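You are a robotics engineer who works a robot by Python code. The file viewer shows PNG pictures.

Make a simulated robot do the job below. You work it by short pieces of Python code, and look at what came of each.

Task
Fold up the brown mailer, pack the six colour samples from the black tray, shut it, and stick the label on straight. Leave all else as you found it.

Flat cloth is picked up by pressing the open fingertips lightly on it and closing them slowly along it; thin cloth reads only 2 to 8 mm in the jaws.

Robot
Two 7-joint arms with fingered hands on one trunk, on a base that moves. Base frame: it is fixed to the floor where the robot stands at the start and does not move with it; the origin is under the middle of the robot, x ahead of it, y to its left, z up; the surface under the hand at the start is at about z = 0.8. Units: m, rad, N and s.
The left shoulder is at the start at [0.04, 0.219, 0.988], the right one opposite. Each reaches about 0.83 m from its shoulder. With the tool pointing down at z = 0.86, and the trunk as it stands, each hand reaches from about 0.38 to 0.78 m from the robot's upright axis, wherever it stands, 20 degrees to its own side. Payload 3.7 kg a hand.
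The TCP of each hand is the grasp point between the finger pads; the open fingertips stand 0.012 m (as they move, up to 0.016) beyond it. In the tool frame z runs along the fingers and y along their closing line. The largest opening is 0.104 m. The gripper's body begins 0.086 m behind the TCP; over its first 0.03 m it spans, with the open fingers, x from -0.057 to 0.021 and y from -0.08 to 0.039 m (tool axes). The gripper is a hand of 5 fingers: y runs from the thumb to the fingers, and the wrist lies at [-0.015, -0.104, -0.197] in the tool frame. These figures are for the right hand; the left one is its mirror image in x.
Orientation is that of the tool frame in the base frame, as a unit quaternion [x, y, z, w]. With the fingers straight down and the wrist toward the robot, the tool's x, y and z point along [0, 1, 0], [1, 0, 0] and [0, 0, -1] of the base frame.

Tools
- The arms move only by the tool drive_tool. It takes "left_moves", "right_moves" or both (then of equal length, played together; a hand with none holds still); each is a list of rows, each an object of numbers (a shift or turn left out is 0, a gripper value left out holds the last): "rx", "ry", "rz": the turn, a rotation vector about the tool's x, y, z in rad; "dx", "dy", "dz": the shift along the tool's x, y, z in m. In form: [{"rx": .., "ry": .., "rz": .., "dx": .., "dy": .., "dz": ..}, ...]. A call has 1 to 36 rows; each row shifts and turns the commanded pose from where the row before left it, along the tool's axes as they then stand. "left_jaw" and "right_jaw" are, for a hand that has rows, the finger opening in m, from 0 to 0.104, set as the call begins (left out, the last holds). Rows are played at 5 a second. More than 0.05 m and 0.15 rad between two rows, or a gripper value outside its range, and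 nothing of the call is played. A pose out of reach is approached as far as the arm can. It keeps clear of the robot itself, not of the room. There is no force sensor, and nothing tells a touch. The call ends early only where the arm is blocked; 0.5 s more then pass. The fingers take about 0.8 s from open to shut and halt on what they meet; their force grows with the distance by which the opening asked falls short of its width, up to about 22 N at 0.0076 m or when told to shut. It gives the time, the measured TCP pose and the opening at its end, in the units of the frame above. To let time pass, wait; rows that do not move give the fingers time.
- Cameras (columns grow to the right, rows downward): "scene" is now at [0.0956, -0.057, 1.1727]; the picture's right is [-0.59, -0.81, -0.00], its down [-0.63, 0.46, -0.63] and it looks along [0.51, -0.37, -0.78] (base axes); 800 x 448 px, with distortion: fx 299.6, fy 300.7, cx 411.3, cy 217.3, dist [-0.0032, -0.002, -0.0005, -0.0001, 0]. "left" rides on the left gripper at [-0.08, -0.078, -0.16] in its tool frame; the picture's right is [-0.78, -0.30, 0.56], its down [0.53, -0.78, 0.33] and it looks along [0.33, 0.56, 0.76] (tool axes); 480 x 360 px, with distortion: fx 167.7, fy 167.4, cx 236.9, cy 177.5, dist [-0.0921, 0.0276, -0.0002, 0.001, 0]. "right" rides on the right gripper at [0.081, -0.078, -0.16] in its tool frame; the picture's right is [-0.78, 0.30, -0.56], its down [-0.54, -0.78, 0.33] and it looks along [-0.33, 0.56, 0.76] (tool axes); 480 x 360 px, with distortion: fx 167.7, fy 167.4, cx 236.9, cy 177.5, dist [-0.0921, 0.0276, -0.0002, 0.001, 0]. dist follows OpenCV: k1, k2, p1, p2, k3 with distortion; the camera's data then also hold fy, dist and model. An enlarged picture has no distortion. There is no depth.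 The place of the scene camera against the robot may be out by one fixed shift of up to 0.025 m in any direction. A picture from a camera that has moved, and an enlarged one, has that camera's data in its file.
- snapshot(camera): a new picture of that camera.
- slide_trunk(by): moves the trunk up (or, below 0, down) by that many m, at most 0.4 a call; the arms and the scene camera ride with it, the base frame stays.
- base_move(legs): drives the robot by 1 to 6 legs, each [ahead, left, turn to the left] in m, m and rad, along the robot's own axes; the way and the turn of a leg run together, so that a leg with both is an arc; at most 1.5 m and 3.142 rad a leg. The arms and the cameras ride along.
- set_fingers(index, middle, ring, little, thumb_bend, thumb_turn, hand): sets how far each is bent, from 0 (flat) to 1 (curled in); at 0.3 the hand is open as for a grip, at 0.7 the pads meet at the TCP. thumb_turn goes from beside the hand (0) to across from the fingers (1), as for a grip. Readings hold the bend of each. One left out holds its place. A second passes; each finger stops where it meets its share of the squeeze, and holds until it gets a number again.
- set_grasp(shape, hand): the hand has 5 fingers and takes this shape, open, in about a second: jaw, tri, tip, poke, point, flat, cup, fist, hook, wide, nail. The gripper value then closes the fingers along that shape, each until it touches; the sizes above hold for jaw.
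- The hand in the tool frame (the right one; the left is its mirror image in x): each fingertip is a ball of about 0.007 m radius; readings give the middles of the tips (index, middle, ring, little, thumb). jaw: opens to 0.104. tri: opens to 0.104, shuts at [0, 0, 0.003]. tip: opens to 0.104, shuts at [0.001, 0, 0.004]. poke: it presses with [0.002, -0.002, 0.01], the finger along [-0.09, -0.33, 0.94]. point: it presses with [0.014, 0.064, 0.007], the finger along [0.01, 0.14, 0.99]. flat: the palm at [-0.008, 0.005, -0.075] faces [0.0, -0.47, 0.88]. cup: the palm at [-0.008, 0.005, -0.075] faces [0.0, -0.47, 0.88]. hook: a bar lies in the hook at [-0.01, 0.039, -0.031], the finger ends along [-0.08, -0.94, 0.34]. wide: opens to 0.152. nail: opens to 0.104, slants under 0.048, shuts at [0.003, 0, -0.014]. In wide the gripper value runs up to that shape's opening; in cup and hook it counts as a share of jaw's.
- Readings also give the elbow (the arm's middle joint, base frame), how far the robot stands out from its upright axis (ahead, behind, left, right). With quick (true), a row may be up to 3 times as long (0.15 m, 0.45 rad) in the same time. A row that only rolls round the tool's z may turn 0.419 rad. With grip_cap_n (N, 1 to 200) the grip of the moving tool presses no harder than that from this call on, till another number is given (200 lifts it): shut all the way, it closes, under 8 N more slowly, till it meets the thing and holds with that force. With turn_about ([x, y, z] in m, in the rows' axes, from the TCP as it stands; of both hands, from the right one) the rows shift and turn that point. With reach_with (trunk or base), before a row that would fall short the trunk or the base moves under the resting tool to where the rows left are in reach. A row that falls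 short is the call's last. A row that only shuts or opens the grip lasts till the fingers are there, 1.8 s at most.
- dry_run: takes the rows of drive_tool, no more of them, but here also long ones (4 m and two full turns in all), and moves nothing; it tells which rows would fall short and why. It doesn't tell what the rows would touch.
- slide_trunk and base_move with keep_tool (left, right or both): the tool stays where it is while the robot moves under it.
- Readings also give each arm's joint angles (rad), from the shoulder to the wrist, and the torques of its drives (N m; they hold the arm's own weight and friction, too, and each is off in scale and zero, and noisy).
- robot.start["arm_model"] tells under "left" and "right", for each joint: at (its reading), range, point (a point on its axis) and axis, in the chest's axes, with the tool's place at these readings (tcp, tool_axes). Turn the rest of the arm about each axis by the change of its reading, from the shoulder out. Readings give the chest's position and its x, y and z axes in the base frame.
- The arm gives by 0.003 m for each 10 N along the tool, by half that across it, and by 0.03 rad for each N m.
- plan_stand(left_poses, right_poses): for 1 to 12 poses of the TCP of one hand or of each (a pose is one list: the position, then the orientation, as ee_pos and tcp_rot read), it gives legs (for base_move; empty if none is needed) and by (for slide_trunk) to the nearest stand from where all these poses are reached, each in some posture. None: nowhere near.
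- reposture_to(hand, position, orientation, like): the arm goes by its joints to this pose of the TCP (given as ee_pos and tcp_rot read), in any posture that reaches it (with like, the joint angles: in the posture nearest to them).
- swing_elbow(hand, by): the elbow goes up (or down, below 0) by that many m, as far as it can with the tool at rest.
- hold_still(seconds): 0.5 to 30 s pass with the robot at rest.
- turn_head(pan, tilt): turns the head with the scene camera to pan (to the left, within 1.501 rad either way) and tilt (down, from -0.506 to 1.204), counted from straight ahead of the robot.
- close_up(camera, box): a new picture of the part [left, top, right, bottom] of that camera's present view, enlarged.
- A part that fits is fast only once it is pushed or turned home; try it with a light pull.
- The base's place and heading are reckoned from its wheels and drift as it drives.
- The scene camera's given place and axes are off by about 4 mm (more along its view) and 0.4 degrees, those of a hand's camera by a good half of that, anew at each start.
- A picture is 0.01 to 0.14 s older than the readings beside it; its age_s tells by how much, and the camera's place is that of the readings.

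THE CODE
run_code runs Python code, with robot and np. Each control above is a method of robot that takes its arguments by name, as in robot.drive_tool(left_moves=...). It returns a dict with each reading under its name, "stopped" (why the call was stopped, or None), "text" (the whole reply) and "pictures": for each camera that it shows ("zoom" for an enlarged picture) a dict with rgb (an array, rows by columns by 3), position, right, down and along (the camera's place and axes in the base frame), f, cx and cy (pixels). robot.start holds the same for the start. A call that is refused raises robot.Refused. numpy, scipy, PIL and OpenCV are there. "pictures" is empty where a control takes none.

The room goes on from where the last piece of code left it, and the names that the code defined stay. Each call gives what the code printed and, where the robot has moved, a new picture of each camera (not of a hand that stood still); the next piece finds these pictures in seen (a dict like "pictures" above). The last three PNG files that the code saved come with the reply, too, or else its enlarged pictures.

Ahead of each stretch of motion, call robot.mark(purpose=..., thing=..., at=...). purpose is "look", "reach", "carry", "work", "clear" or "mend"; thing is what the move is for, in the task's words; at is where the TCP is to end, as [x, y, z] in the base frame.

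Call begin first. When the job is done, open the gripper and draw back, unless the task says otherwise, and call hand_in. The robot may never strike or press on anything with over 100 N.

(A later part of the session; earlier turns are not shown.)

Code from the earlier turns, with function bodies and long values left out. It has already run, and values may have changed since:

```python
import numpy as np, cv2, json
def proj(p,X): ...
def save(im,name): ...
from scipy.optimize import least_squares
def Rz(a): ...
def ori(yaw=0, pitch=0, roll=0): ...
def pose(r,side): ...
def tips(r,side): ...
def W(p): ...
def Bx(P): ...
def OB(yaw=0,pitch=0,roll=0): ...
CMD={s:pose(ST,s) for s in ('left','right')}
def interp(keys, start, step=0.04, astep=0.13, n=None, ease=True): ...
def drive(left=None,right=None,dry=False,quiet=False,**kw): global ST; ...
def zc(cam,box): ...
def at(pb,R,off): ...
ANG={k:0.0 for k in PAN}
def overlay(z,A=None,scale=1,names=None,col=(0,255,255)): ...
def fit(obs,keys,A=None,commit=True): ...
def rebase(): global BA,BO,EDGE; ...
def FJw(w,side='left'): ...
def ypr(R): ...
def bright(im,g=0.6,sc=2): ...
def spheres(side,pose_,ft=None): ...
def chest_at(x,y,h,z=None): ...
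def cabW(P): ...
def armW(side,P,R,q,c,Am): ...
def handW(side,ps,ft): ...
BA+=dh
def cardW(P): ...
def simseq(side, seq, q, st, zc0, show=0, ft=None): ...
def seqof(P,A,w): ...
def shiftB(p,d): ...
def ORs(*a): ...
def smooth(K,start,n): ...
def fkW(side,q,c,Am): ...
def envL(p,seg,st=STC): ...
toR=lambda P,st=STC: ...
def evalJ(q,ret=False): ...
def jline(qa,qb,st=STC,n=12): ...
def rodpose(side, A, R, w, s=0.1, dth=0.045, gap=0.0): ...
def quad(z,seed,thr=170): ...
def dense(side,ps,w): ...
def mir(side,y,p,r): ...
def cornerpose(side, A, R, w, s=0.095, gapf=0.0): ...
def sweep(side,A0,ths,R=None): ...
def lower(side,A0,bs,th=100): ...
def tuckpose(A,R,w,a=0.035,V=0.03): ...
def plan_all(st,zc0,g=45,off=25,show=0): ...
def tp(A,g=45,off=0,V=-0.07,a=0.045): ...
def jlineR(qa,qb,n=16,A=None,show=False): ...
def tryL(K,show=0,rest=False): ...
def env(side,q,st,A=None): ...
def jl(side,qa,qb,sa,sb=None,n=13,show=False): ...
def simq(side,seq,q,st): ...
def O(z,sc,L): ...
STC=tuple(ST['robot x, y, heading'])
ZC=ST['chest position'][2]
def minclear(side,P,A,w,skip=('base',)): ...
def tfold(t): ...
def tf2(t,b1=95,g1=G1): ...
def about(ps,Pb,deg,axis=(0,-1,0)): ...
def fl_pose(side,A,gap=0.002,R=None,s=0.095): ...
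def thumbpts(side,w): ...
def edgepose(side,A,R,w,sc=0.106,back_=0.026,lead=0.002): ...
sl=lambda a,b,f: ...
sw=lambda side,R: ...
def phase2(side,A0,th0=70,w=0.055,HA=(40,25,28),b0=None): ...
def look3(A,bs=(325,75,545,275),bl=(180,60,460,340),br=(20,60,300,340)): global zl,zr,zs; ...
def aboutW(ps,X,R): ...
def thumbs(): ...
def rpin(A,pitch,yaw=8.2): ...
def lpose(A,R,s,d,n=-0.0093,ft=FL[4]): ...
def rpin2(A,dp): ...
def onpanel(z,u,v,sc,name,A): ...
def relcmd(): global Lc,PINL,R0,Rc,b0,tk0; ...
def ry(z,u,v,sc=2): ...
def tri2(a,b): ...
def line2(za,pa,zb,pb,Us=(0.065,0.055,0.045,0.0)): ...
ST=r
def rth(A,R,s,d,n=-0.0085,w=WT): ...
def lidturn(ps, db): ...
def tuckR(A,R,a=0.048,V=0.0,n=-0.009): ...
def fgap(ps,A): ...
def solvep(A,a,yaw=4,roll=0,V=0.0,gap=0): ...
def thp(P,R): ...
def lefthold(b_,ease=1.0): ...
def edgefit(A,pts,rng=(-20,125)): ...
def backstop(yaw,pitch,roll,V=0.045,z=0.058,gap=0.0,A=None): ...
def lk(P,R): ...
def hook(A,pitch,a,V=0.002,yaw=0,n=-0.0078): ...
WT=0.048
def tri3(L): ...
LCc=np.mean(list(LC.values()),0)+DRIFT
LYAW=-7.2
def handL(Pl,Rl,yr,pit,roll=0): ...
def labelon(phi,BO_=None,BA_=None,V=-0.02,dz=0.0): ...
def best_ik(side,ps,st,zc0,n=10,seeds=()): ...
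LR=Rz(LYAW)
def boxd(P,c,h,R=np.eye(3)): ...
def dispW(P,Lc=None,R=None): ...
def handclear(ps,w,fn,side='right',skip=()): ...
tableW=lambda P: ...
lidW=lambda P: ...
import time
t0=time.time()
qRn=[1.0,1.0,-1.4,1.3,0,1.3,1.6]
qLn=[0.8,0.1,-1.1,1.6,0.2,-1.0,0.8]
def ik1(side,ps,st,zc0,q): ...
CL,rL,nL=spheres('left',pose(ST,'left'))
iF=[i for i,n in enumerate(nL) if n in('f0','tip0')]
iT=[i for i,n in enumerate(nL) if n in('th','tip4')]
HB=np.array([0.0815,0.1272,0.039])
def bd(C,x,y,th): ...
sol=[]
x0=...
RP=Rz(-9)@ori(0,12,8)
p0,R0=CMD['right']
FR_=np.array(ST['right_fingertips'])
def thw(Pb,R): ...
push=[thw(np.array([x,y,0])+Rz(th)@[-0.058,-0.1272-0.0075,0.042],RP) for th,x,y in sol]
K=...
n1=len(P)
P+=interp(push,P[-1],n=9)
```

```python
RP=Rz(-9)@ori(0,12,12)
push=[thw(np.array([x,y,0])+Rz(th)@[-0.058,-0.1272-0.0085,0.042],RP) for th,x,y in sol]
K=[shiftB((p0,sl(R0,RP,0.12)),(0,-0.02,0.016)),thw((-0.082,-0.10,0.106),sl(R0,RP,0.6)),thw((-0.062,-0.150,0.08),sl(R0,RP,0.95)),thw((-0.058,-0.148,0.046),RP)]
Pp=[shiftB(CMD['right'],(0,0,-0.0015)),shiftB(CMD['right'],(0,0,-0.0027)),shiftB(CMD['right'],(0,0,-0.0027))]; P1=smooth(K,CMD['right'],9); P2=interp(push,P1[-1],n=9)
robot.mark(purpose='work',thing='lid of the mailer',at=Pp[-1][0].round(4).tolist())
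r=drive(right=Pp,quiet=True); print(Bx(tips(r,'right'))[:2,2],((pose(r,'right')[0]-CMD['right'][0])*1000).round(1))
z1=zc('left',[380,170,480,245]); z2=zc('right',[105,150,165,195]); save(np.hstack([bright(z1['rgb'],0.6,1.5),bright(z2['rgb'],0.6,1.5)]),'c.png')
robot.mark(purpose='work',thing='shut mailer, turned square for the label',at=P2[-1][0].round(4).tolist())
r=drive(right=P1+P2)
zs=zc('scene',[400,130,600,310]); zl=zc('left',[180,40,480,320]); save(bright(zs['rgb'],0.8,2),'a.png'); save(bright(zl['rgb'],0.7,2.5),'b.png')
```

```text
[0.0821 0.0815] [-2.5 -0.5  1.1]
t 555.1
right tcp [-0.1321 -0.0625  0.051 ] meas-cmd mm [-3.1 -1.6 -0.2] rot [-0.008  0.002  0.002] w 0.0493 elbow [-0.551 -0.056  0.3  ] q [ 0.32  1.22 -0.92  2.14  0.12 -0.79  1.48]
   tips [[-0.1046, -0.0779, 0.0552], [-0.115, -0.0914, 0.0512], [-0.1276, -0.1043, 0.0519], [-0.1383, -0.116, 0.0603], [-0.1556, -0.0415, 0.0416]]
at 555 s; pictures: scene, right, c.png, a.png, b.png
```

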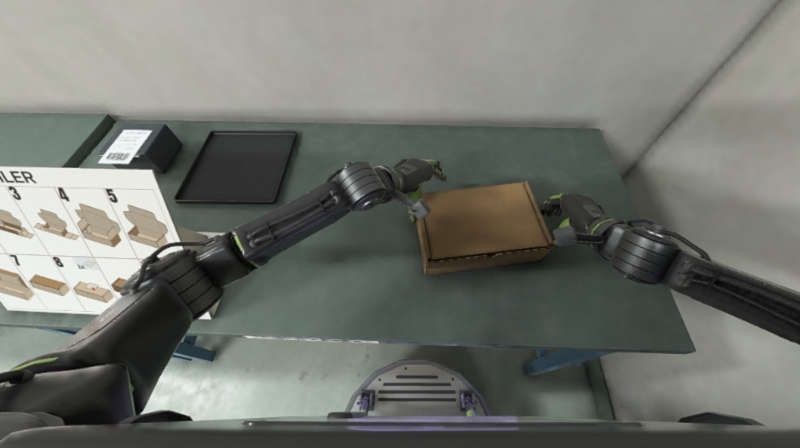

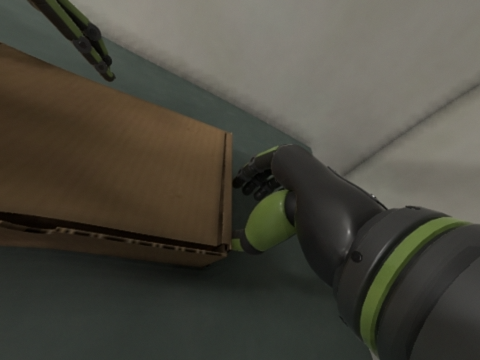

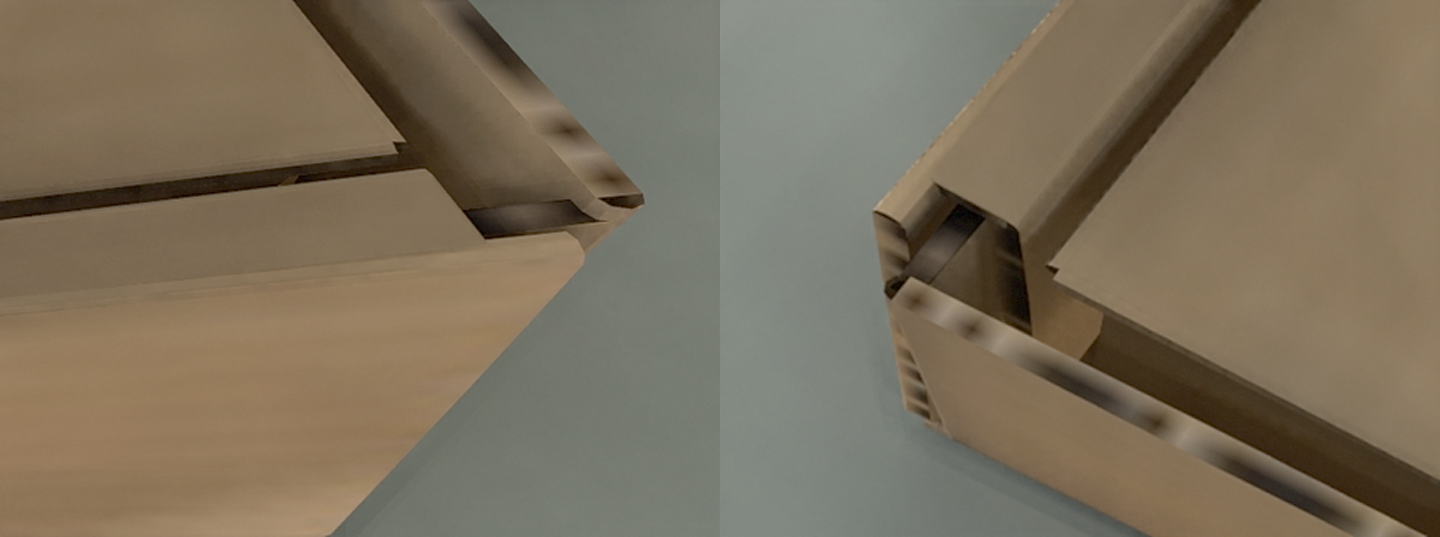

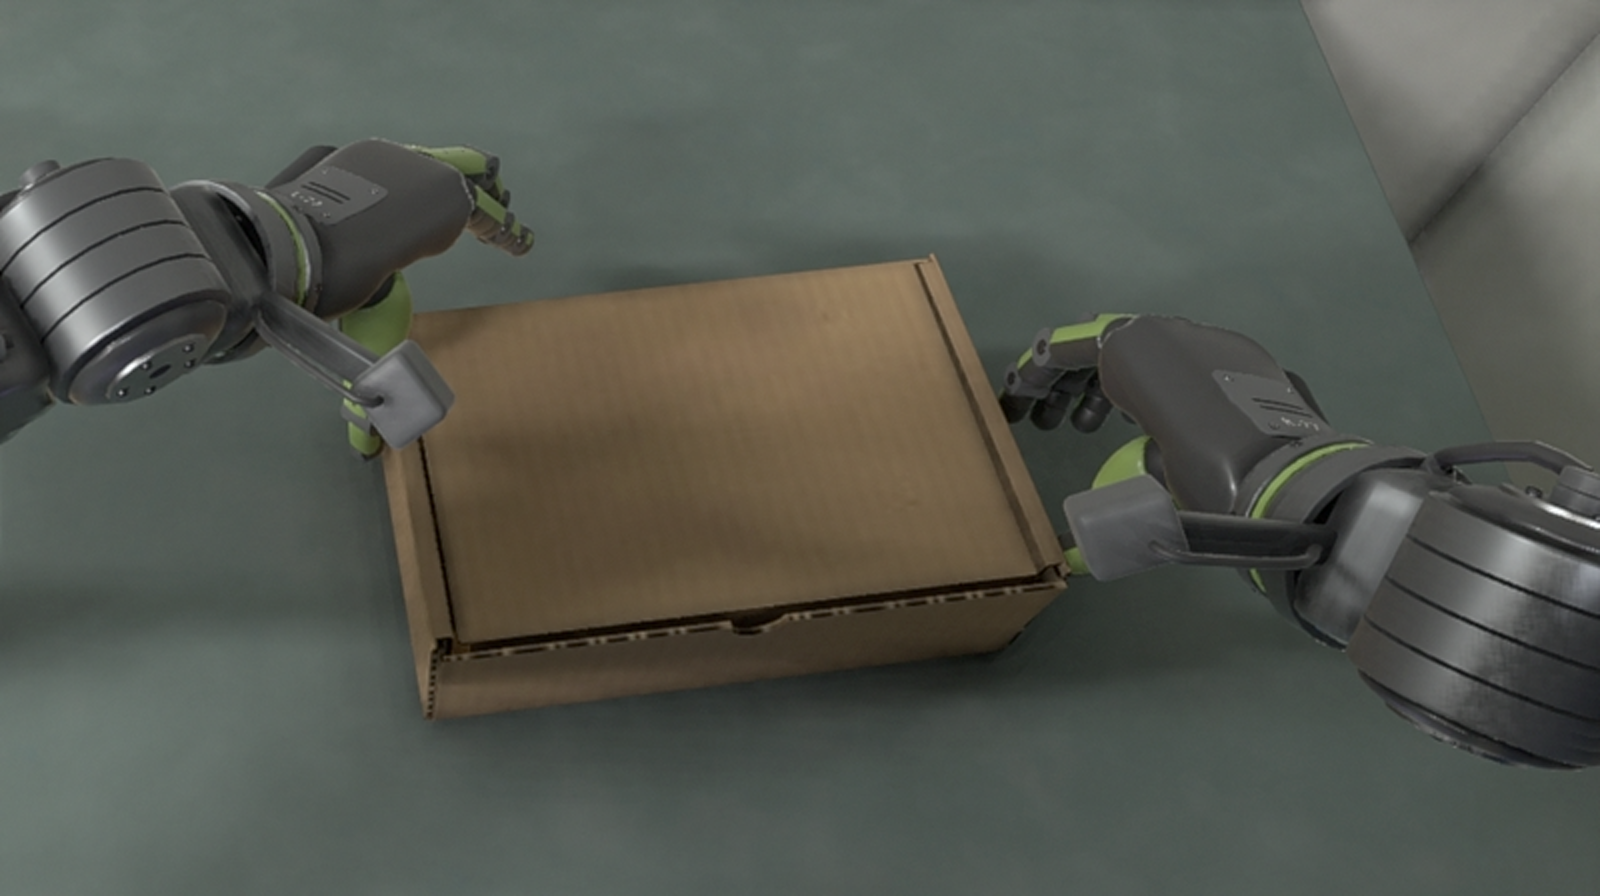

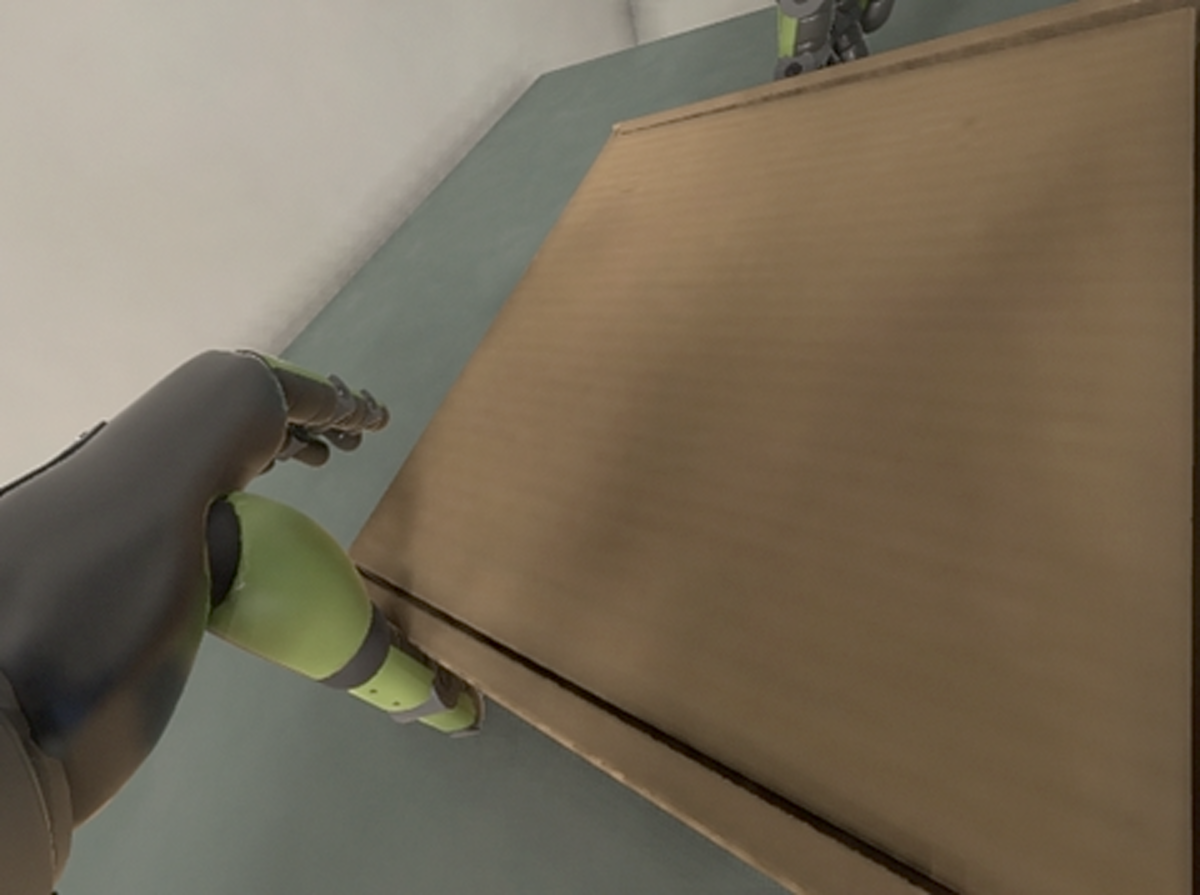

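```python
zr=zc('right',[0,60,300,300]); save(bright(zr['rgb'],0.7,2.5),'b.png')
obs=O(zs,2,[(429,719,'base',(-0.079,0.126)),(440,660,'F',(-0.1525,0.123)),(1064,584,'F',(-0.1525,-0.123)),(457,643,'lid',(0.3065,0.115)),(934,256,'B',(0.1525,-0.123)),(1007,648,'base',(-0.079,-0.126)),(1037,574,'lid',(0.3065,-0.115))])+O(zl,2.5,[(614,125,'B',(0.1525,-0.123)),(1191,12,'lid',(0.3065,-0.115))])
A=fit(obs,['x','y','yaw','F'],dict(ANG,x=-0.03,y=0.04,yaw=-30),commit=False); ANG.update(A); rebase()
save(overlay(dict(zs,rgb=bright(zs['rgb'],0.8,1)),ANG,scale=2,names=['lid','TL','TR','F','B','OL']),'a.png')
print(Bx(tips(ST,'left')).round(3).tolist(),ypr(CMD['left'][1]),Bx(tips(ST,'right')).round(3).tolist(),ypr(CMD['right'][1]))
```

```text
{'x': -0.045, 'y': 0.0518, 'yaw': -28.6, 'F': 86.8} res mm [1.9 1.  0.6 2.9 3.3 2.7 3.  2.7 4.6]
frame [ 0.395 -0.374  0.8  ] 2.8306017243127854 edge -0.08588710043039911
[[0.125, 0.053, 0.062], [0.137, 0.065, 0.059], [0.148, 0.078, 0.061], [0.154, 0.095, 0.076], [0.042, 0.133, 0.034]] [-43.2  14.   -8. ] [[0.01, -0.142, 0.055], [0.007, -0.159, 0.051], [0.002, -0.177, 0.052], [-0.002, -0.192, 0.06], [-0.053, -0.135, 0.042]] [-11.8  12.   12. ]
at 555 s; pictures: b.png, a.png
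```

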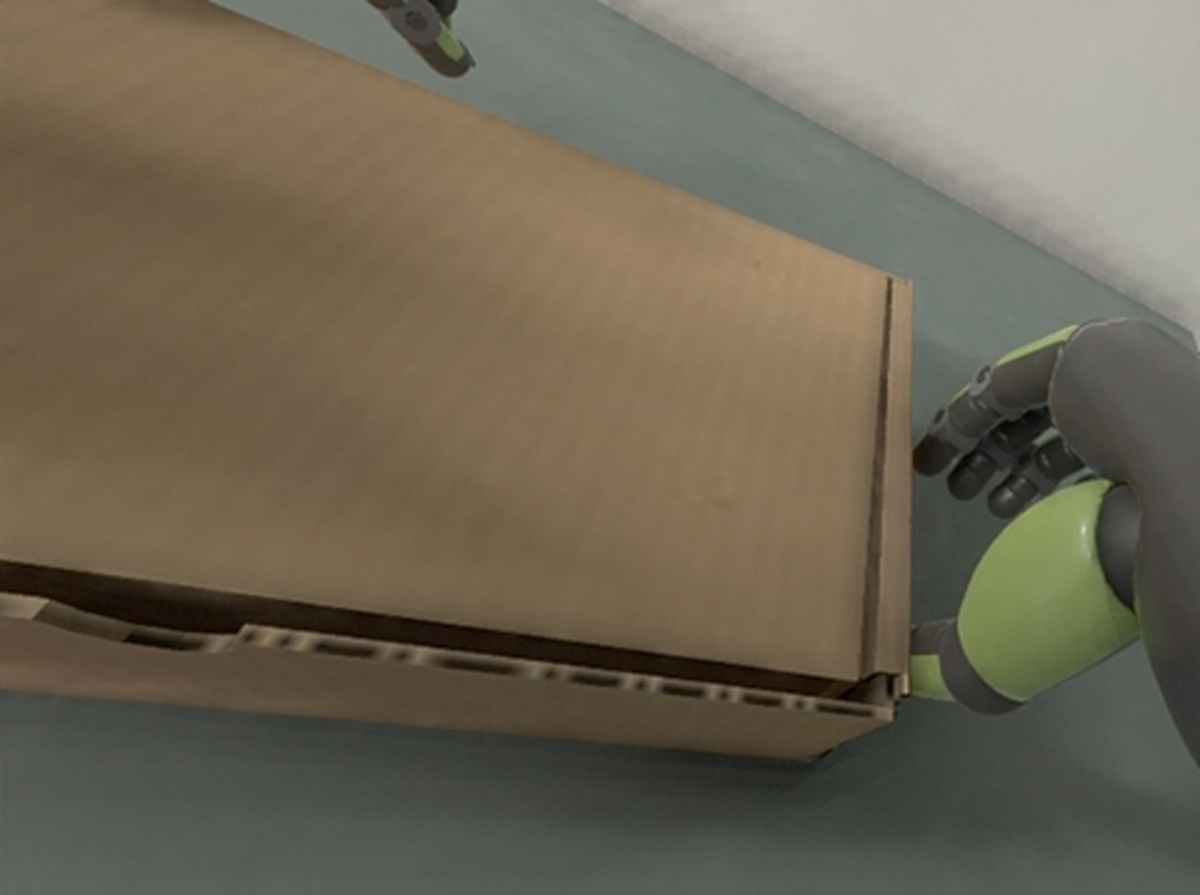

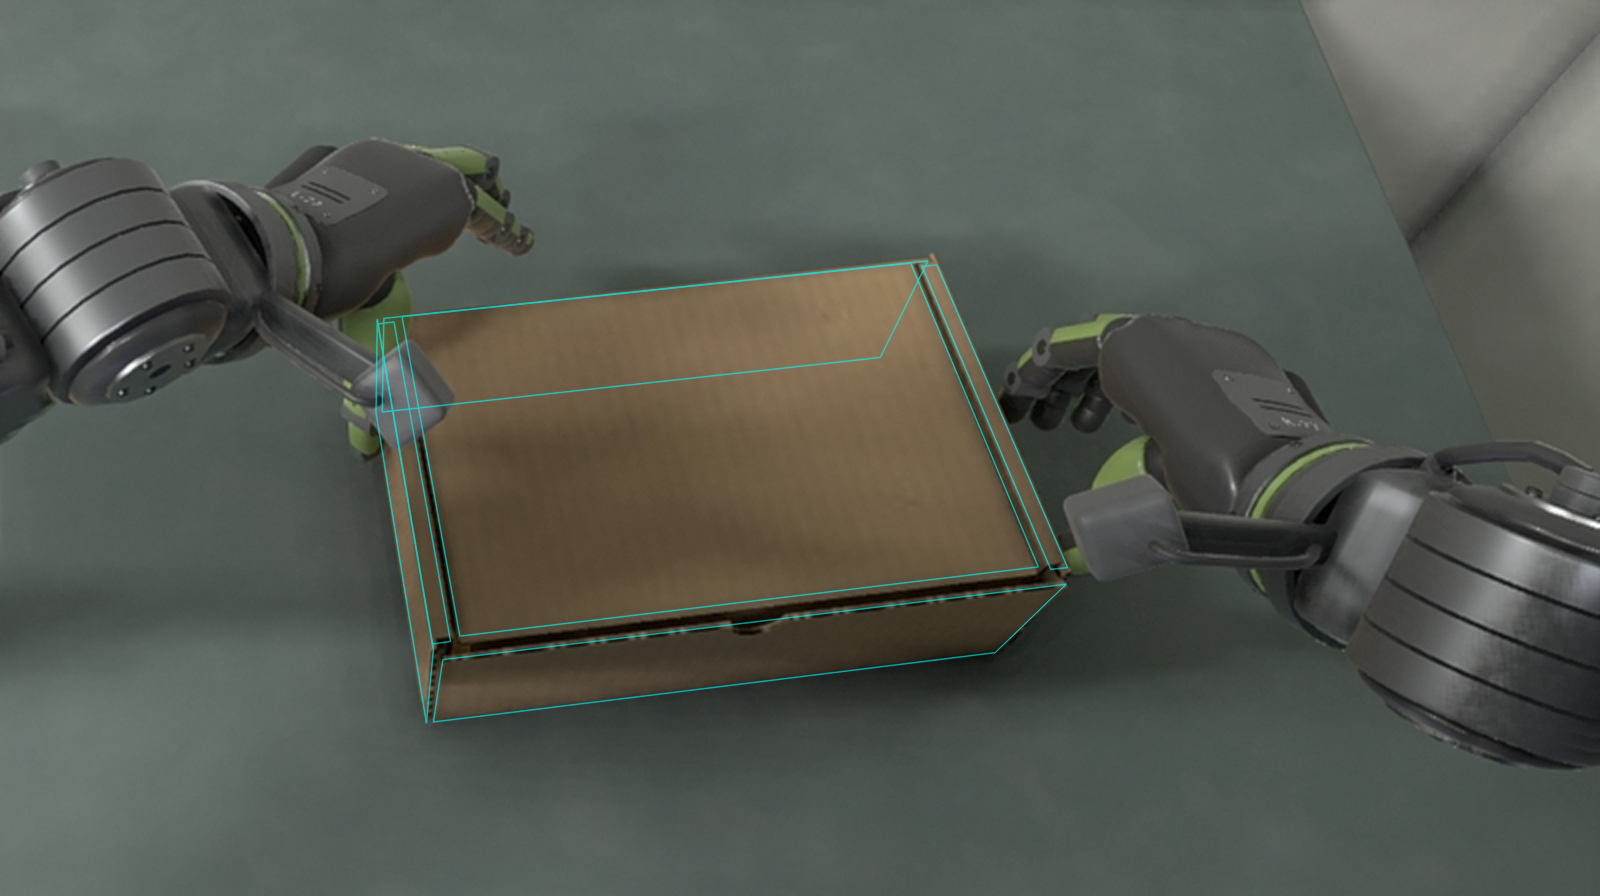

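```python
res=[]
for yr in (84,90):
  ps=handL(LCc,LR,yr,60); print(yr,'card',handclear(ps,0.03,cardW),'disp',handclear(ps,0.001,dispW),'table',handclear(ps,0.03,tableW),'wrist',(ps[0]+ps[1]@[-0.015,-0.104,-0.197]).round(3))
  for y in (-0.1,-0.05,0.0,0.05,0.1):
    for h in (0.35,0.5,0.65,0.8):
      for zc0 in (1.08,1.13):
        st=(0.035+0.146*y,y,h); m,cd,cb,q=ik1('right',ps,st,zc0,[1.0,0.5,-1.2,1.0,0,0.8,1.4])
        if m>0: res.append((yr,y,h,zc0,round(m,2),round(cd,3),q.round(2).tolist()))
for o in sorted([o for o in res if o[5]>0.06],key=lambda o:-o[4])[:30]: print(*o)
```

```text
84 card {'cam': 25} disp {'f0': 17, 'tip0': 11, 'f1': 15, 'tip1': 0, 'f2': 15, 'tip2': 2, 'f3': 19, 'tip3': 9, 'th': 5, 'tip4': 4} table {'wrist': 27} wrist [0.599 0.222 0.886]
90 card {} disp {'f0': 17, 'tip0': 11, 'f1': 15, 'tip1': 0, 'f2': 15, 'tip2': 2, 'f3': 19, 'tip3': 9, 'th': 3, 'tip4': 3} table {'wrist': 27} wrist [0.622 0.22  0.886]
90 0.1 0.8 1.08 1.12 0.109 [0.71, 0.77, -0.83, 1.39, 0.04, 0.29, 0.97]
90 0.1 0.8 1.13 1.09 0.111 [0.65, 0.69, -0.8, 1.27, 0.05, 0.39, 0.86]
84 0.1 0.8 1.13 1.04 0.09 [0.54, 0.64, -0.67, 1.36, 0.04, 0.25, 0.78]
84 0.1 0.8 1.08 1.03 0.089 [0.61, 0.72, -0.7, 1.48, 0.01, 0.13, 0.89]
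90 0.05 0.8 1.08 1.03 0.108 [0.83, 0.63, -0.89, 1.2, -0.01, 0.31, 0.99]
84 0.05 0.8 1.08 0.99 0.088 [0.74, 0.59, -0.77, 1.3, -0.03, 0.15, 0.91]
90 0.1 0.65 1.08 0.97 0.104 [0.88, 0.57, -0.99, 1.22, -0.04, 0.35, 1.04]
84 0.1 0.65 1.08 0.95 0.086 [0.79, 0.55, -0.89, 1.32, -0.05, 0.19, 0.96]
90 0.05 0.8 1.13 0.95 0.11 [0.77, 0.55, -0.86, 1.06, 0.01, 0.42, 0.88]
84 0.05 0.8 1.13 0.92 0.09 [0.68, 0.52, -0.73, 1.17, 0.0, 0.27, 0.79]
90 0.1 0.65 1.13 0.9 0.106 [0.81, 0.5, -0.96, 1.08, -0.02, 0.46, 0.93]
84 0.1 0.65 1.13 0.88 0.088 [0.72, 0.48, -0.85, 1.19, -0.02, 0.31, 0.84]
90 0.0 0.8 1.08 0.87 0.105 [0.95, 0.47, -0.94, 0.96, -0.03, 0.37, 0.99]
84 0.0 0.8 1.08 0.85 0.087 [0.86, 0.45, -0.82, 1.07, -0.05, 0.21, 0.9]
90 0.05 0.65 1.08 0.81 0.103 [0.97, 0.41, -1.02, 0.99, -0.06, 0.4, 1.04]
84 0.05 0.65 1.08 0.8 0.085 [0.89, 0.4, -0.92, 1.11, -0.07, 0.23, 0.95]
84 0.0 0.8 1.13 0.77 0.091 [0.81, 0.37, -0.78, 0.92, -0.02, 0.34, 0.78]
84 0.1 0.5 1.08 0.75 0.082 [0.92, 0.35, -1.02, 1.13, -0.08, 0.27, 1.0]
90 0.0 0.8 1.13 0.75 0.108 [0.9, 0.39, -0.91, 0.78, -0.01, 0.5, 0.89]
90 0.1 0.5 1.08 0.75 0.099 [1.0, 0.34, -1.1, 1.01, -0.08, 0.44, 1.08]
84 0.05 0.65 1.13 0.73 0.089 [0.83, 0.33, -0.88, 0.96, -0.04, 0.36, 0.83]
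90 0.05 0.65 1.13 0.73 0.106 [0.92, 0.33, -0.99, 0.83, -0.04, 0.52, 0.93]
84 -0.05 0.8 1.08 0.68 0.087 [0.99, 0.27, -0.85, 0.75, -0.06, 0.32, 0.88]
84 0.1 0.5 1.13 0.68 0.086 [0.85, 0.28, -0.98, 0.98, -0.07, 0.39, 0.89]
90 0.1 0.5 1.13 0.67 0.102 [0.93, 0.27, -1.06, 0.84, -0.07, 0.56, 0.97]
84 0.0 0.65 1.08 0.62 0.084 [0.99, 0.22, -0.93, 0.82, -0.08, 0.32, 0.93]
90 0.0 0.65 1.08 0.61 0.1 [1.08, 0.2, -1.03, 0.65, -0.07, 0.51, 1.02]
84 0.05 0.5 1.08 0.57 0.082 [1.0, 0.17, -1.02, 0.86, -0.1, 0.34, 0.98]
90 0.05 0.5 1.08 0.55 0.097 [1.08, 0.15, -1.1, 0.7, -0.09, 0.53, 1.06]
90 -0.05 0.8 1.08 0.54 0.102 [1.08, 0.26, -0.97, 0.57, -0.05, 0.51, 0.98]
at 555 s; pictures: none, as the robot has not moved
```

```python
STP=(0.03,0.04,0.75); ZP=1.11; DZ=ZP-ZC; st0=tuple(ST['robot x, y, heading'])
def rel(ps,st,dz=0):  # world pose -> robot frame
    Rr=Rz(np.degrees(st[2])); return (Rr.T@(ps[0]-[st[0],st[1],0])+[0,0,dz],Rr.T@ps[1])
def wor(ps,st,dz=0):
    Rr=Rz(np.degrees(st[2])); return (Rr@ps[0]+[st[0],st[1],dz],Rr@ps[1])
G=handL(LCc,LR,84,60); print(rel(G,STP)[0].round(3))
RIDE=(np.array([0.53,-0.22,1.06]),ori(32,52,0)); PARK=(np.array([0.31,0.27,1.02]),ori(-30,45,0))
qR=np.array(ST['right_joint angles']); qL=np.array(ST['left_joint angles']); pr0=CMD['right']; pl0=CMD['left']
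rw=wor(RIDE,st0); lw=wor(PARK,st0)
PR_=smooth([shiftB((pr0[0],sl(pr0[1],rw[1],0.05)),(0.002,-0.016,0.022)),shiftB((pr0[0],sl(pr0[1],rw[1],0.35)),(0.04,-0.018,0.11)),rw],pr0,14)
PL_=smooth([shiftB((pl0[0],sl(pl0[1],lw[1],0.03)),(0.003,0.014,0.025)),shiftB((pl0[0],sl(pl0[1],lw[1],0.3)),(-0.04,0.07,0.11)),lw],pl0,14)
for s,P,w,q in (('right',PR_,0.036,qR),('left',PL_,0.06,qL)):
    print(s,[handclear(p,w,lidW,s) for p in P[:5]],[handclear(p,w,cardW,s) for p in P if handclear(p,w,cardW,s)]); qe,txt=simseq(s,seqof(P,ANG,w),q,st0,ZC,3); print(txt)
    # ride
    for f in np.linspace(0,1,7):
        st=tuple(np.array(st0)+(np.array(STP)-st0)*f); o=[]
        for dz in (0,DZ):
            ps=wor(RIDE if s=='right' else PARK,st,dz); c,Am=chest_at(*st,ZC+dz); _,e,m,pw,seg,rad=armW(s,ps[0],ps[1],qe,c,Am); C,r_,nm=handW(s,ps,FJw(w,s))
            o.append('card %.3f/%.3f cab %.2f box %.3f'%((cardW(seg)-rad).min(),(cardW(C)-r_).min(),(cabW(seg)-rad).min(),min((lidW(seg)-rad).min(),(lidW(C)-r_).min())))
        print('   ',round(f,2),o,pw[3].round(2))
```

```text
[ 0.717 -0.118  0.877]
right [{'f0': 14, 'tip0': 13, 'tip1': 29, 'th': 5, 'tip4': 6}, {'tip0': 25, 'th': 19, 'tip4': 19}, {'tip4': 29}, {}, {}] []
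0 e0.000 m0.38 card0.589 cab0.171 lid0.138 tab0.178 sw0.33 dq0.04 el [ 0.02 -0.73  1.11] [ 0.33  1.25 -0.91  2.14  0.14 -0.75  1.48]
3 e0.000 m0.35 card0.618 cab0.171 lid0.183 tab0.223 sw0.32 dq0.05 el [ 0.01 -0.74  1.16] [ 0.37  1.39 -0.84  2.17  0.16 -0.57  1.46]
6 e0.000 m0.36 card0.621 cab0.171 lid0.204 tab0.252 sw0.33 dq0.05 el [ 0.01 -0.74  1.16] [ 0.44  1.38 -0.79  2.15  0.11 -0.43  1.41]
9 e0.000 m0.40 card0.622 cab0.171 lid0.207 tab0.259 sw0.34 dq0.05 el [ 0.02 -0.74  1.14] [ 0.44  1.32 -0.72  2.11 -0.02 -0.28  1.4 ]
12 e0.000 m0.46 card0.617 cab0.171 lid0.199 tab0.253 sw0.35 dq0.06 el [ 0.03 -0.73  1.11] [ 0.39  1.22 -0.61  2.05 -0.17 -0.12  1.39]
13 e0.000 m0.48 card0.613 cab0.171 lid0.198 tab0.247 sw0.35 dq0.03 el [ 0.03 -0.73  1.11] [ 0.38  1.2  -0.59  2.04 -0.19 -0.09  1.37]
err 0.0000 marg 0.35 card 0.589 cab 0.171 lid 0.138 table 0.178 sw 0.32 dq 0.07
    0.0 ['card 0.677/0.613 cab 0.17 box 0.152', 'card 0.652/0.618 cab 0.17 box 0.044'] [ 0.03 -0.73  1.  ]
    0.17 ['card 0.612/0.506 cab 0.22 box 0.154', 'card 0.592/0.513 cab 0.22 box 0.050'] [ 0.11 -0.67  1.  ]
    0.33 ['card 0.514/0.400 cab 0.28 box 0.164', 'card 0.516/0.409 cab 0.28 box 0.066'] [ 0.19 -0.61  1.  ]
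    0.5 ['card 0.414/0.300 cab 0.33 box 0.171', 'card 0.417/0.310 cab 0.33 box 0.063'] [ 0.27 -0.53  1.  ]
    0.67 ['card 0.314/0.214 cab 0.39 box 0.168', 'card 0.319/0.223 cab 0.39 box 0.061'] [ 0.34 -0.45  1.  ]
    0.83 ['card 0.219/0.146 cab 0.46 box 0.168', 'card 0.225/0.152 cab 0.46 box 0.061'] [ 0.4  -0.36  1.  ]
    1.0 ['card 0.134/0.054 cab 0.52 box 0.168', 'card 0.143/0.065 cab 0.52 box 0.061'] [ 0.46 -0.26  1.  ]
left [{'f0': 22, 'tip0': 23, 'th': -6, 'tip4': -9}, {'tip0': 28, 'th': 14, 'tip4': 6}, {}, {}, {}] []
0 e0.000 m0.81 card0.070 cab0.478 lid0.143 tab0.146 sw0.43 dq0.03 el [0.24 0.11 1.01] [ 0.73  0.45 -1.08  1.7   0.54 -0.82  0.57]
3 e0.000 m0.45 card0.082 cab0.478 lid0.225 tab0.162 sw0.35 dq0.14 el [0.22 0.17 1.02] [ 0.69  0.65 -0.98  2.06  0.48 -0.93  0.68]
6 e0.000 m0.10 card0.138 cab0.478 lid0.294 tab0.188 sw0.26 dq0.11 el [0.16 0.24 1.05] [ 0.51  0.93 -0.84  2.41  0.33 -0.88  0.82]
9 e0.044 m0.00 card0.166 cab0.478 lid0.369 tab0.254 sw0.23 dq0.38 el [0.07 0.32 1.17] [-0.14  1.44 -0.4   2.51 -0.23 -0.52  1.42]
12 e0.007 m0.00 card0.121 cab0.478 lid0.454 tab0.243 sw0.23 dq0.24 el [0.08 0.3  1.34] [-0.12  2.02 -0.99  2.51 -1.57 -0.95  2.71]
13 e0.000 m0.02 card0.111 cab0.478 lid0.458 tab0.241 sw0.23 dq0.09 el [0.08 0.29 1.35] [-0.12  2.05 -1.06  2.5  -1.66 -1.03  2.77]
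err 0.0468 marg 0.00 card 0.069 cab 0.478 lid 0.143 table 0.146 sw 0.23 dq 0.82
    0.0 ['card 0.209/0.111 cab 0.48 box 0.304', 'card 0.155/0.086 cab 0.48 box 0.263'] [0.08 0.29 1.24]
    0.17 ['card 0.252/0.080 cab 0.51 box 0.382', 'card 0.197/0.031 cab 0.51 box 0.351'] [0.02 0.34 1.24]
    0.33 ['card 0.297/0.109 cab 0.54 box 0.460', 'card 0.242/0.054 cab 0.54 box 0.434'] [-0.04  0.39  1.24]
    0.5 ['card 0.341/0.150 cab 0.57 box 0.536', 'card 0.287/0.095 cab 0.57 box 0.504'] [-0.1   0.42  1.24]
    0.67 ['card 0.385/0.193 cab 0.60 box 0.590', 'card 0.331/0.138 cab 0.60 box 0.541'] [-0.16  0.44  1.24]
    0.83 ['card 0.427/0.237 cab 0.63 box 0.620', 'card 0.375/0.182 cab 0.63 box 0.574'] [-0.21  0.46  1.24]
    1.0 ['card 0.453/0.282 cab 0.65 box 0.648', 'card 0.399/0.227 cab 0.65 box 0.604'] [-0.26  0.46  1.24]
at 555 s; pictures: none, as the robot has not moved
```

```python
G=handL(LCc,LR,84,60)
for y in (0.05,0.1,0.15):
  print(y,[ (h,)+tuple(np.round(ik1('right',G,(0.03+0.146*y,y,h),ZC,[0.7,0.5,-0.8,1.0,0,0.5,0.9])[:2],2)) for h in (0.6,0.7,0.8,0.9)])
for st in ((-0.03,-0.21,-0.08),(0.0,-0.19,-0.1),(0.0,-0.19,0.05),(-0.02,-0.19,0.1),(0.0,-0.15,-0.1)):
    ps=handL(*labelon(22),84,60); mr,_,cb,q=ik1('right',ps,st,ZC,qRn)
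    ml=[round(min(ik1('left',(W([U,-0.02,0.087]),OB(yw,25,0)),st,ZC,qLn)[0] for U in (0.045,-0.045)),2) for yw in (-25,-45,-60)]
    print(st,round(mr,2),round(cb,2),q.round(2),ml)
STP=(0.045,0.11,0.75); print(rel(G,STP)[0].round(3))
for PARK in ((np.array([0.29,0.14,0.935]),ori(-45,58,0)),(np.array([0.30,0.10,0.93]),ori(-50,50,0)),(np.array([0.32,0.06,0.94]),ori(-55,45,0))):
    lw=wor(PARK,st0); PL_=smooth([shiftB((pl0[0],sl(pl0[1],lw[1],0.03)),(0.003,0.02,0.02)),shiftB((pl0[0],sl(pl0[1],lw[1],0.3)),(-0.04,0.08,0.075)),lw],pl0,12)
    s='left'; w=0.085; qe,txt=simseq(s,seqof(PL_,ANG,w),qL,st0,ZC); print(txt,qe.round(2),[handclear(p,w,lidW,s) for p in PL_[:4]]); o=[]
    for f in np.linspace(0,1,9):
        st=tuple(np.array(st0)+(np.array(STP)-st0)*f); ps=wor(PARK,st); c,Am=chest_at(*st,ZC); _,e,m,pw,seg,rad=armW(s,ps[0],ps[1],qe,c,Am); C,r_,nm=handW(s,ps,FJw(w,s)); o.append(round(min((cardW(seg)-rad).min(),(cardW(C)-r_).min()),3))
    print('  card',o,'low',round((C[:,2]-r_).min(),3),'elbow',rel((pw[3],np.eye(3)),st)[0].round(2),'wrist',rel((pw[5],np.eye(3)),st)[0].round(2),'cam',rel((C[0],np.eye(3)),st)[0].round(2))
```

```text
0.05 [(0.6, np.float64(-0.0), np.float64(0.03)), (0.7, np.float64(0.53), np.float64(0.07)), (0.8, np.float64(0.74), np.float64(0.09)), (0.9, np.float64(0.88), np.float64(0.09))]
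0.1 [(0.6, np.float64(0.65), np.float64(0.08)), (0.7, np.float64(0.78), np.float64(0.09)), (0.8, np.float64(0.9), np.float64(0.09)), (0.9, np.float64(0.99), np.float64(0.09))]
0.15 [(0.6, np.float64(0.8), np.float64(0.08)), (0.7, np.float64(0.92), np.float64(0.09)), (0.8, np.float64(1.01), np.float64(0.09)), (0.9, np.float64(1.08), np.float64(0.09))]
(-0.03, -0.21, -0.08) 0.7 0.17 [ 0.84  0.96 -1.42  1.26 -0.02  1.3   1.35] [np.float64(0.38), np.float64(0.55), np.float64(0.63)]
(0.0, -0.19, -0.1) 0.68 0.2 [ 0.81  1.02 -1.42  1.32 -0.02  1.33  1.33] [np.float64(0.32), np.float64(0.5), np.float64(0.6)]
(0.0, -0.19, 0.05) 0.69 0.24 [ 0.68  1.22 -1.4   1.43  0.1   1.31  1.19] [np.float64(0.24), np.float64(0.39), np.float64(0.47)]
(-0.02, -0.19, 0.1) 0.67 0.23 [ 0.67  1.24 -1.4   1.39  0.13  1.34  1.18] [np.float64(0.19), np.float64(0.33), np.float64(0.41)]
(0.0, -0.15, -0.1) 0.55 0.21 [ 0.82  1.03 -1.42  1.2  -0.02  1.46  1.33] [np.float64(0.21), np.float64(0.38), np.float64(0.48)]
[ 0.658 -0.159  0.877]
err 0.0002 marg 0.18 card 0.070 cab 0.478 lid 0.142 table 0.106 sw 0.28 dq 0.27 [-0.79  0.76 -0.07  2.26 -0.22  0.43  0.67] [{'f0': 27, 'th': 3, 'tip4': 1}, {'th': 23, 'tip4': 21}, {}, {}]
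  card [np.float64(0.157), np.float64(0.138), np.float64(0.106), np.float64(0.07), np.float64(0.075), np.float64(0.096), np.float64(0.118), np.float64(0.142), np.float64(0.166)] low 0.883 elbow [-0.1   0.44  1.04] wrist [0.14 0.31 0.95] cam [0.09 0.21 0.95]
err 0.0001 marg 0.17 card 0.070 cab 0.478 lid 0.141 table 0.132 sw 0.27 dq 0.24 [-0.54  0.94 -0.33  2.33 -0.13  0.14  0.64] [{'f0': 27, 'th': 2, 'tip4': 0}, {'th': 21, 'tip4': 19}, {}, {}]
  card [np.float64(0.165), np.float64(0.15), np.float64(0.119), np.float64(0.076), np.float64(0.046), np.float64(0.06), np.float64(0.08), np.float64(0.102), np.float64(0.125)] low 0.882 elbow [-0.04  0.47  1.04] wrist [0.17 0.28 0.98] cam [0.11 0.19 0.97]
err 0.0001 marg 0.15 card 0.069 cab 0.478 lid 0.140 table 0.145 sw 0.27 dq 0.16 [-0.09  1.02 -0.7   2.36  0.1  -0.09  0.54] [{'f0': 27, 'th': 1, 'tip4': -1}, {'th': 19, 'tip4': 17}, {}, {}]
  card [np.float64(0.165), np.float64(0.147), np.float64(0.121), np.float64(0.087), np.float64(0.037), np.float64(0.027), np.float64(0.046), np.float64(0.066), np.float64(0.087)] low 0.895 elbow [0.04 0.48 1.04] wrist [0.21 0.24 1.01] cam [0.14 0.16 1.  ]
at 555 s; pictures: none, as the robot has not moved
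```

```python
Q=np.array([[-0.35,0.40,1.0],[-0.35,0.40,0.0],[-0.2,0.5,0.0],[-0.1,0.45,0.0]])
pics={n:v for n,v in globals().items() if isinstance(v,dict) and 'rgb' in v}
pics.update({'start_'+k:v for k,v in robot.start['pictures'].items()}); pics.update({'seen_'+k:v for k,v in seen.items()})
for n,z in pics.items():
    d=Q-np.array(z['position']); c=d@np.array(z['along'])/np.linalg.norm(d,axis=1); uv=proj(z,Q); h,w=z['rgb'].shape[:2]
    ok=(c>0.4)&(uv[:,0]>0)&(uv[:,0]<w)&(uv[:,1]>0)&(uv[:,1]<h)
    if ok.any(): print(n,ok,uv[ok].round())
print(len(pics))
```

```text
rr [False  True  True  True] [[123.  13.]
 [160.  26.]
 [171.  44.]]
zrf [False  True  True  True] [[132.  18.]
 [167.  30.]
 [178.  48.]]
S319 [False False False  True] [[246. 440.]]
57
at 555 s; pictures: none, as the robot has not moved
```

```python
for n,f in (('zrf','a.png'),('S319','b.png')):
    z=pics[n]; im=cv2.resize(bright(z['rgb'],0.8,1),None,fx=2,fy=2,interpolation=cv2.INTER_CUBIC)
    for u,v in proj(z,Q): cv2.circle(im,(int(u*2),int(v*2)),6,(255,0,0),2)
    save(im,f); print(np.round(z['position'],2),np.round(z['along'],2))
```

```text
Traceback (most recent call last):
  File "code381", line 3, in <module>
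    for u,v in proj(z,Q): cv2.circle(im,(int(u*2),int(v*2)),6,(255,0,0),2)
                          ~~~~~~~~~~^^^^^^^^^^^^^^^^^^^^^^^^^^^^^^^^^^^^^^
cv2.error: OpenCV(4.12.0) :-1: error: (-5:Bad argument) in function 'circle'
> Overload resolution failed:
>  - Can't parse 'center'. Sequence item with index 0 has a wrong type
>  - Can't parse 'center'. Sequence item with index 0 has a wrong type
at 555 s; pictures: none, as the robot has not moved
```

```python
for n,f in (('zrf','a.png'),('S319','b.png')):
    z=pics[n]; im=cv2.resize(bright(z['rgb'],0.8,1),None,fx=2,fy=2,interpolation=cv2.INTER_CUBIC)
    for u,v in proj(z,Q):
        if abs(u)<2000 and abs(v)<2000: cv2.circle(im,(int(u*2),int(v*2)),6,(255,0,0),2)
    save(im,f); print(np.round(z['position'],2),np.round(z['along'],2))
```

```text
[ 0.11 -0.38  0.99] [ 0.45  0.28 -0.85]
[-0.07 -0.19  1.4 ] [ 0.54 -0.06 -0.84]
at 555 s; pictures: a.png, b.png
```

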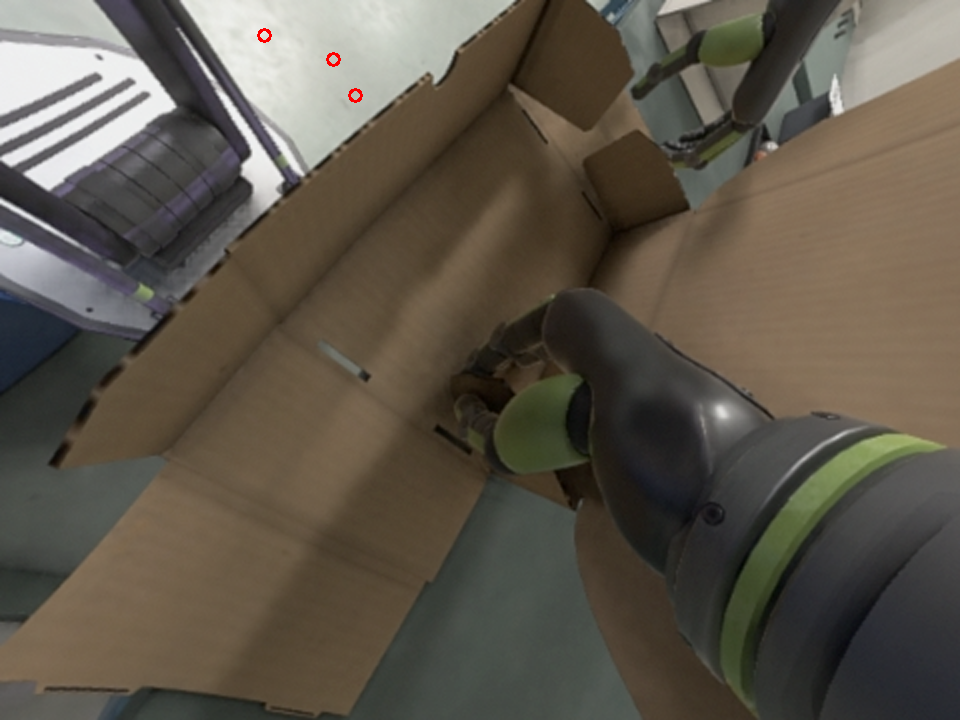

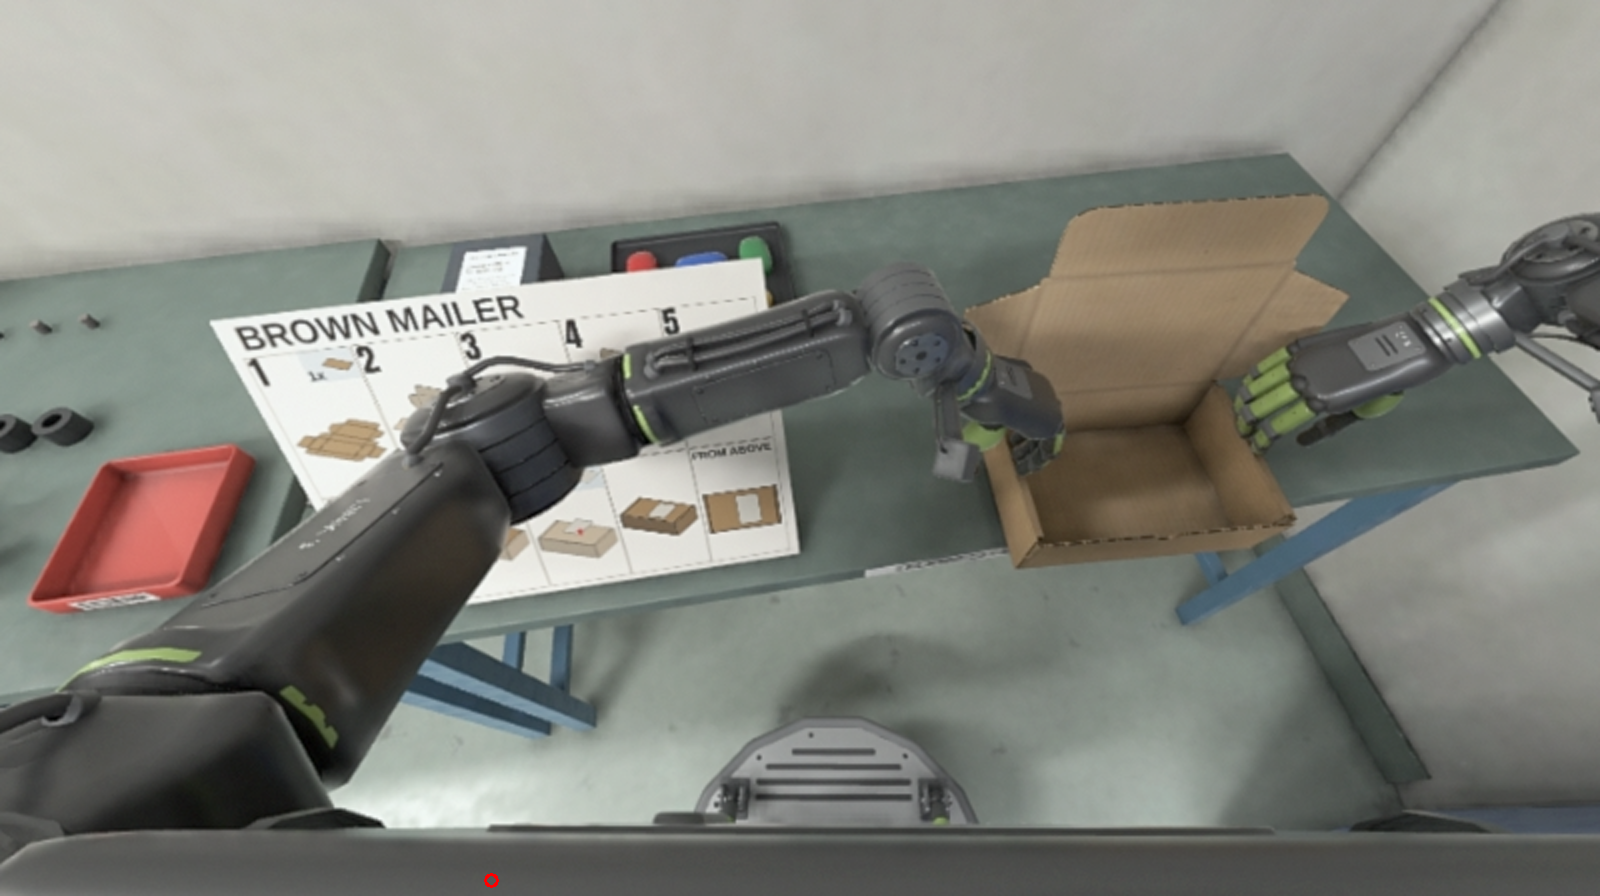

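```python
STP=(0.037,0.115,0.76); WL=0.034
RIDE=rel((np.array([0.625,0.225,0.975]),LR@ori(78,54,0)),STP); PARK=(np.array([0.29,0.14,0.94]),ori(-45,57,0)); print(RIDE[0].round(3))
rw=wor(RIDE,st0); lw=wor(PARK,st0)
PR_=smooth([shiftB((pr0[0],sl(pr0[1],rw[1],0.05)),(0.002,-0.016,0.02)),shiftB((pr0[0],sl(pr0[1],rw[1],0.35)),(0.03,-0.04,0.08)),rw],pr0,13)
PL_=smooth([shiftB((pl0[0],sl(pl0[1],lw[1],0.03)),(0.003,0.022,0.018)),shiftB((pl0[0],sl(pl0[1],lw[1],0.3)),(-0.04,0.085,0.07)),lw],pl0,13)
QE={}
for s,P,w,q in (('right',PR_,WL,qR),('left',PL_,0.1,qL)):
    print(s,[handclear(p,w,lidW,s) for p in P if handclear(p,w,lidW,s)]); qe,txt=simseq(s,seqof(P,ANG,w),q,st0,ZC); print(txt,qe.round(2)); QE[s]=qe; o=[]
    for f in np.linspace(0,1,9):
        st=tuple(np.array(st0)+(np.array(STP)-st0)*f); ps=wor(RIDE if s=='right' else PARK,st); c,Am=chest_at(*st,ZC); _,e,m,pw,seg,rad=armW(s,ps[0],ps[1],qe,c,Am); C,r_,nm=handW(s,ps,FJw(w,s))
        o.append('%.2f/%.2f'%(min((cardW(seg)-rad).min(),(cardW(C)-r_).min()),min((lidW(seg)-rad).min(),(lidW(C)-r_).min())))
    print('  card/box',o)
fw=G[1][:,2].copy(); fw[2]=0; fw/=np.linalg.norm(fw); PREG=(G[0]-fw*0.05,G[1])
PA=smooth([(G[0]-fw*0.11+[0.012,0,0.02],G[1]),PREG,G],wor(RIDE,STP),10)
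print([handclear(p,WL,cardW) for p in PA]); print(simseq('right',seqof(PA,ANG,WL),QE['right'],STP,ZC))
drive(left=PL_,right=PR_,dry=True)
```

```text
[ 0.502 -0.325  0.975]
right [{'f0': 14, 'tip0': 13, 'tip1': 29, 'th': 6, 'tip4': 7}, {'tip0': 27, 'th': 21, 'tip4': 22}]
err 0.0002 marg 0.37 card 0.589 cab 0.148 lid 0.138 table 0.117 sw 0.33 dq 0.24 [-0.17  0.69  0.22  1.82 -1.1   0.5   1.86]
  card/box ['0.68/0.10', '0.62/0.07', '0.54/0.07', '0.45/0.07', '0.37/0.06', '0.30/0.05', '0.23/0.05', '0.15/0.04', '0.09/0.06']
left [{'f0': 29, 'th': 6, 'tip4': 6}, {'th': 26, 'tip4': 25}]
err 0.0001 marg 0.18 card 0.071 cab 0.478 lid 0.140 table 0.115 sw 0.28 dq 0.24 [-0.8   0.79 -0.06  2.29 -0.2   0.39  0.67]
  card/box ['0.16/0.16', '0.14/0.22', '0.11/0.29', '0.07/0.36', '0.08/0.42', '0.10/0.49', '0.13/0.55', '0.15/0.61', '0.18/0.65']
[{}, {}, {}, {}, {}, {}, {'cam': 25}, {'cam': 20}, {'cam': 23}, {'cam': 25}]
(array([ 0.4415,  0.176 ,  0.0113,  0.9866, -1.0741,  0.7334,  1.2264]), 'err 0.0000 marg 0.58 card 0.020 cab 0.576 lid 0.071 table 0.039 sw 0.42 dq 0.10')
every row is in reach
left fingertips at the last pose, as now bent (base frame): [[0.284, -0.122, 0.988], [0.298, -0.112, 0.988], [0.309, -0.099, 0.99], [0.309, -0.076, 0.999], [0.247, -0.069, 0.89]]
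right fingertips at the last pose, as now bent (base frame): [[0.457, -0.561, 0.998], [0.464, -0.577, 0.998], [0.467, -0.594, 1.0], [0.465, -0.61, 1.009], [0.424, -0.582, 0.947]]
at 555 s; pictures: scene
```

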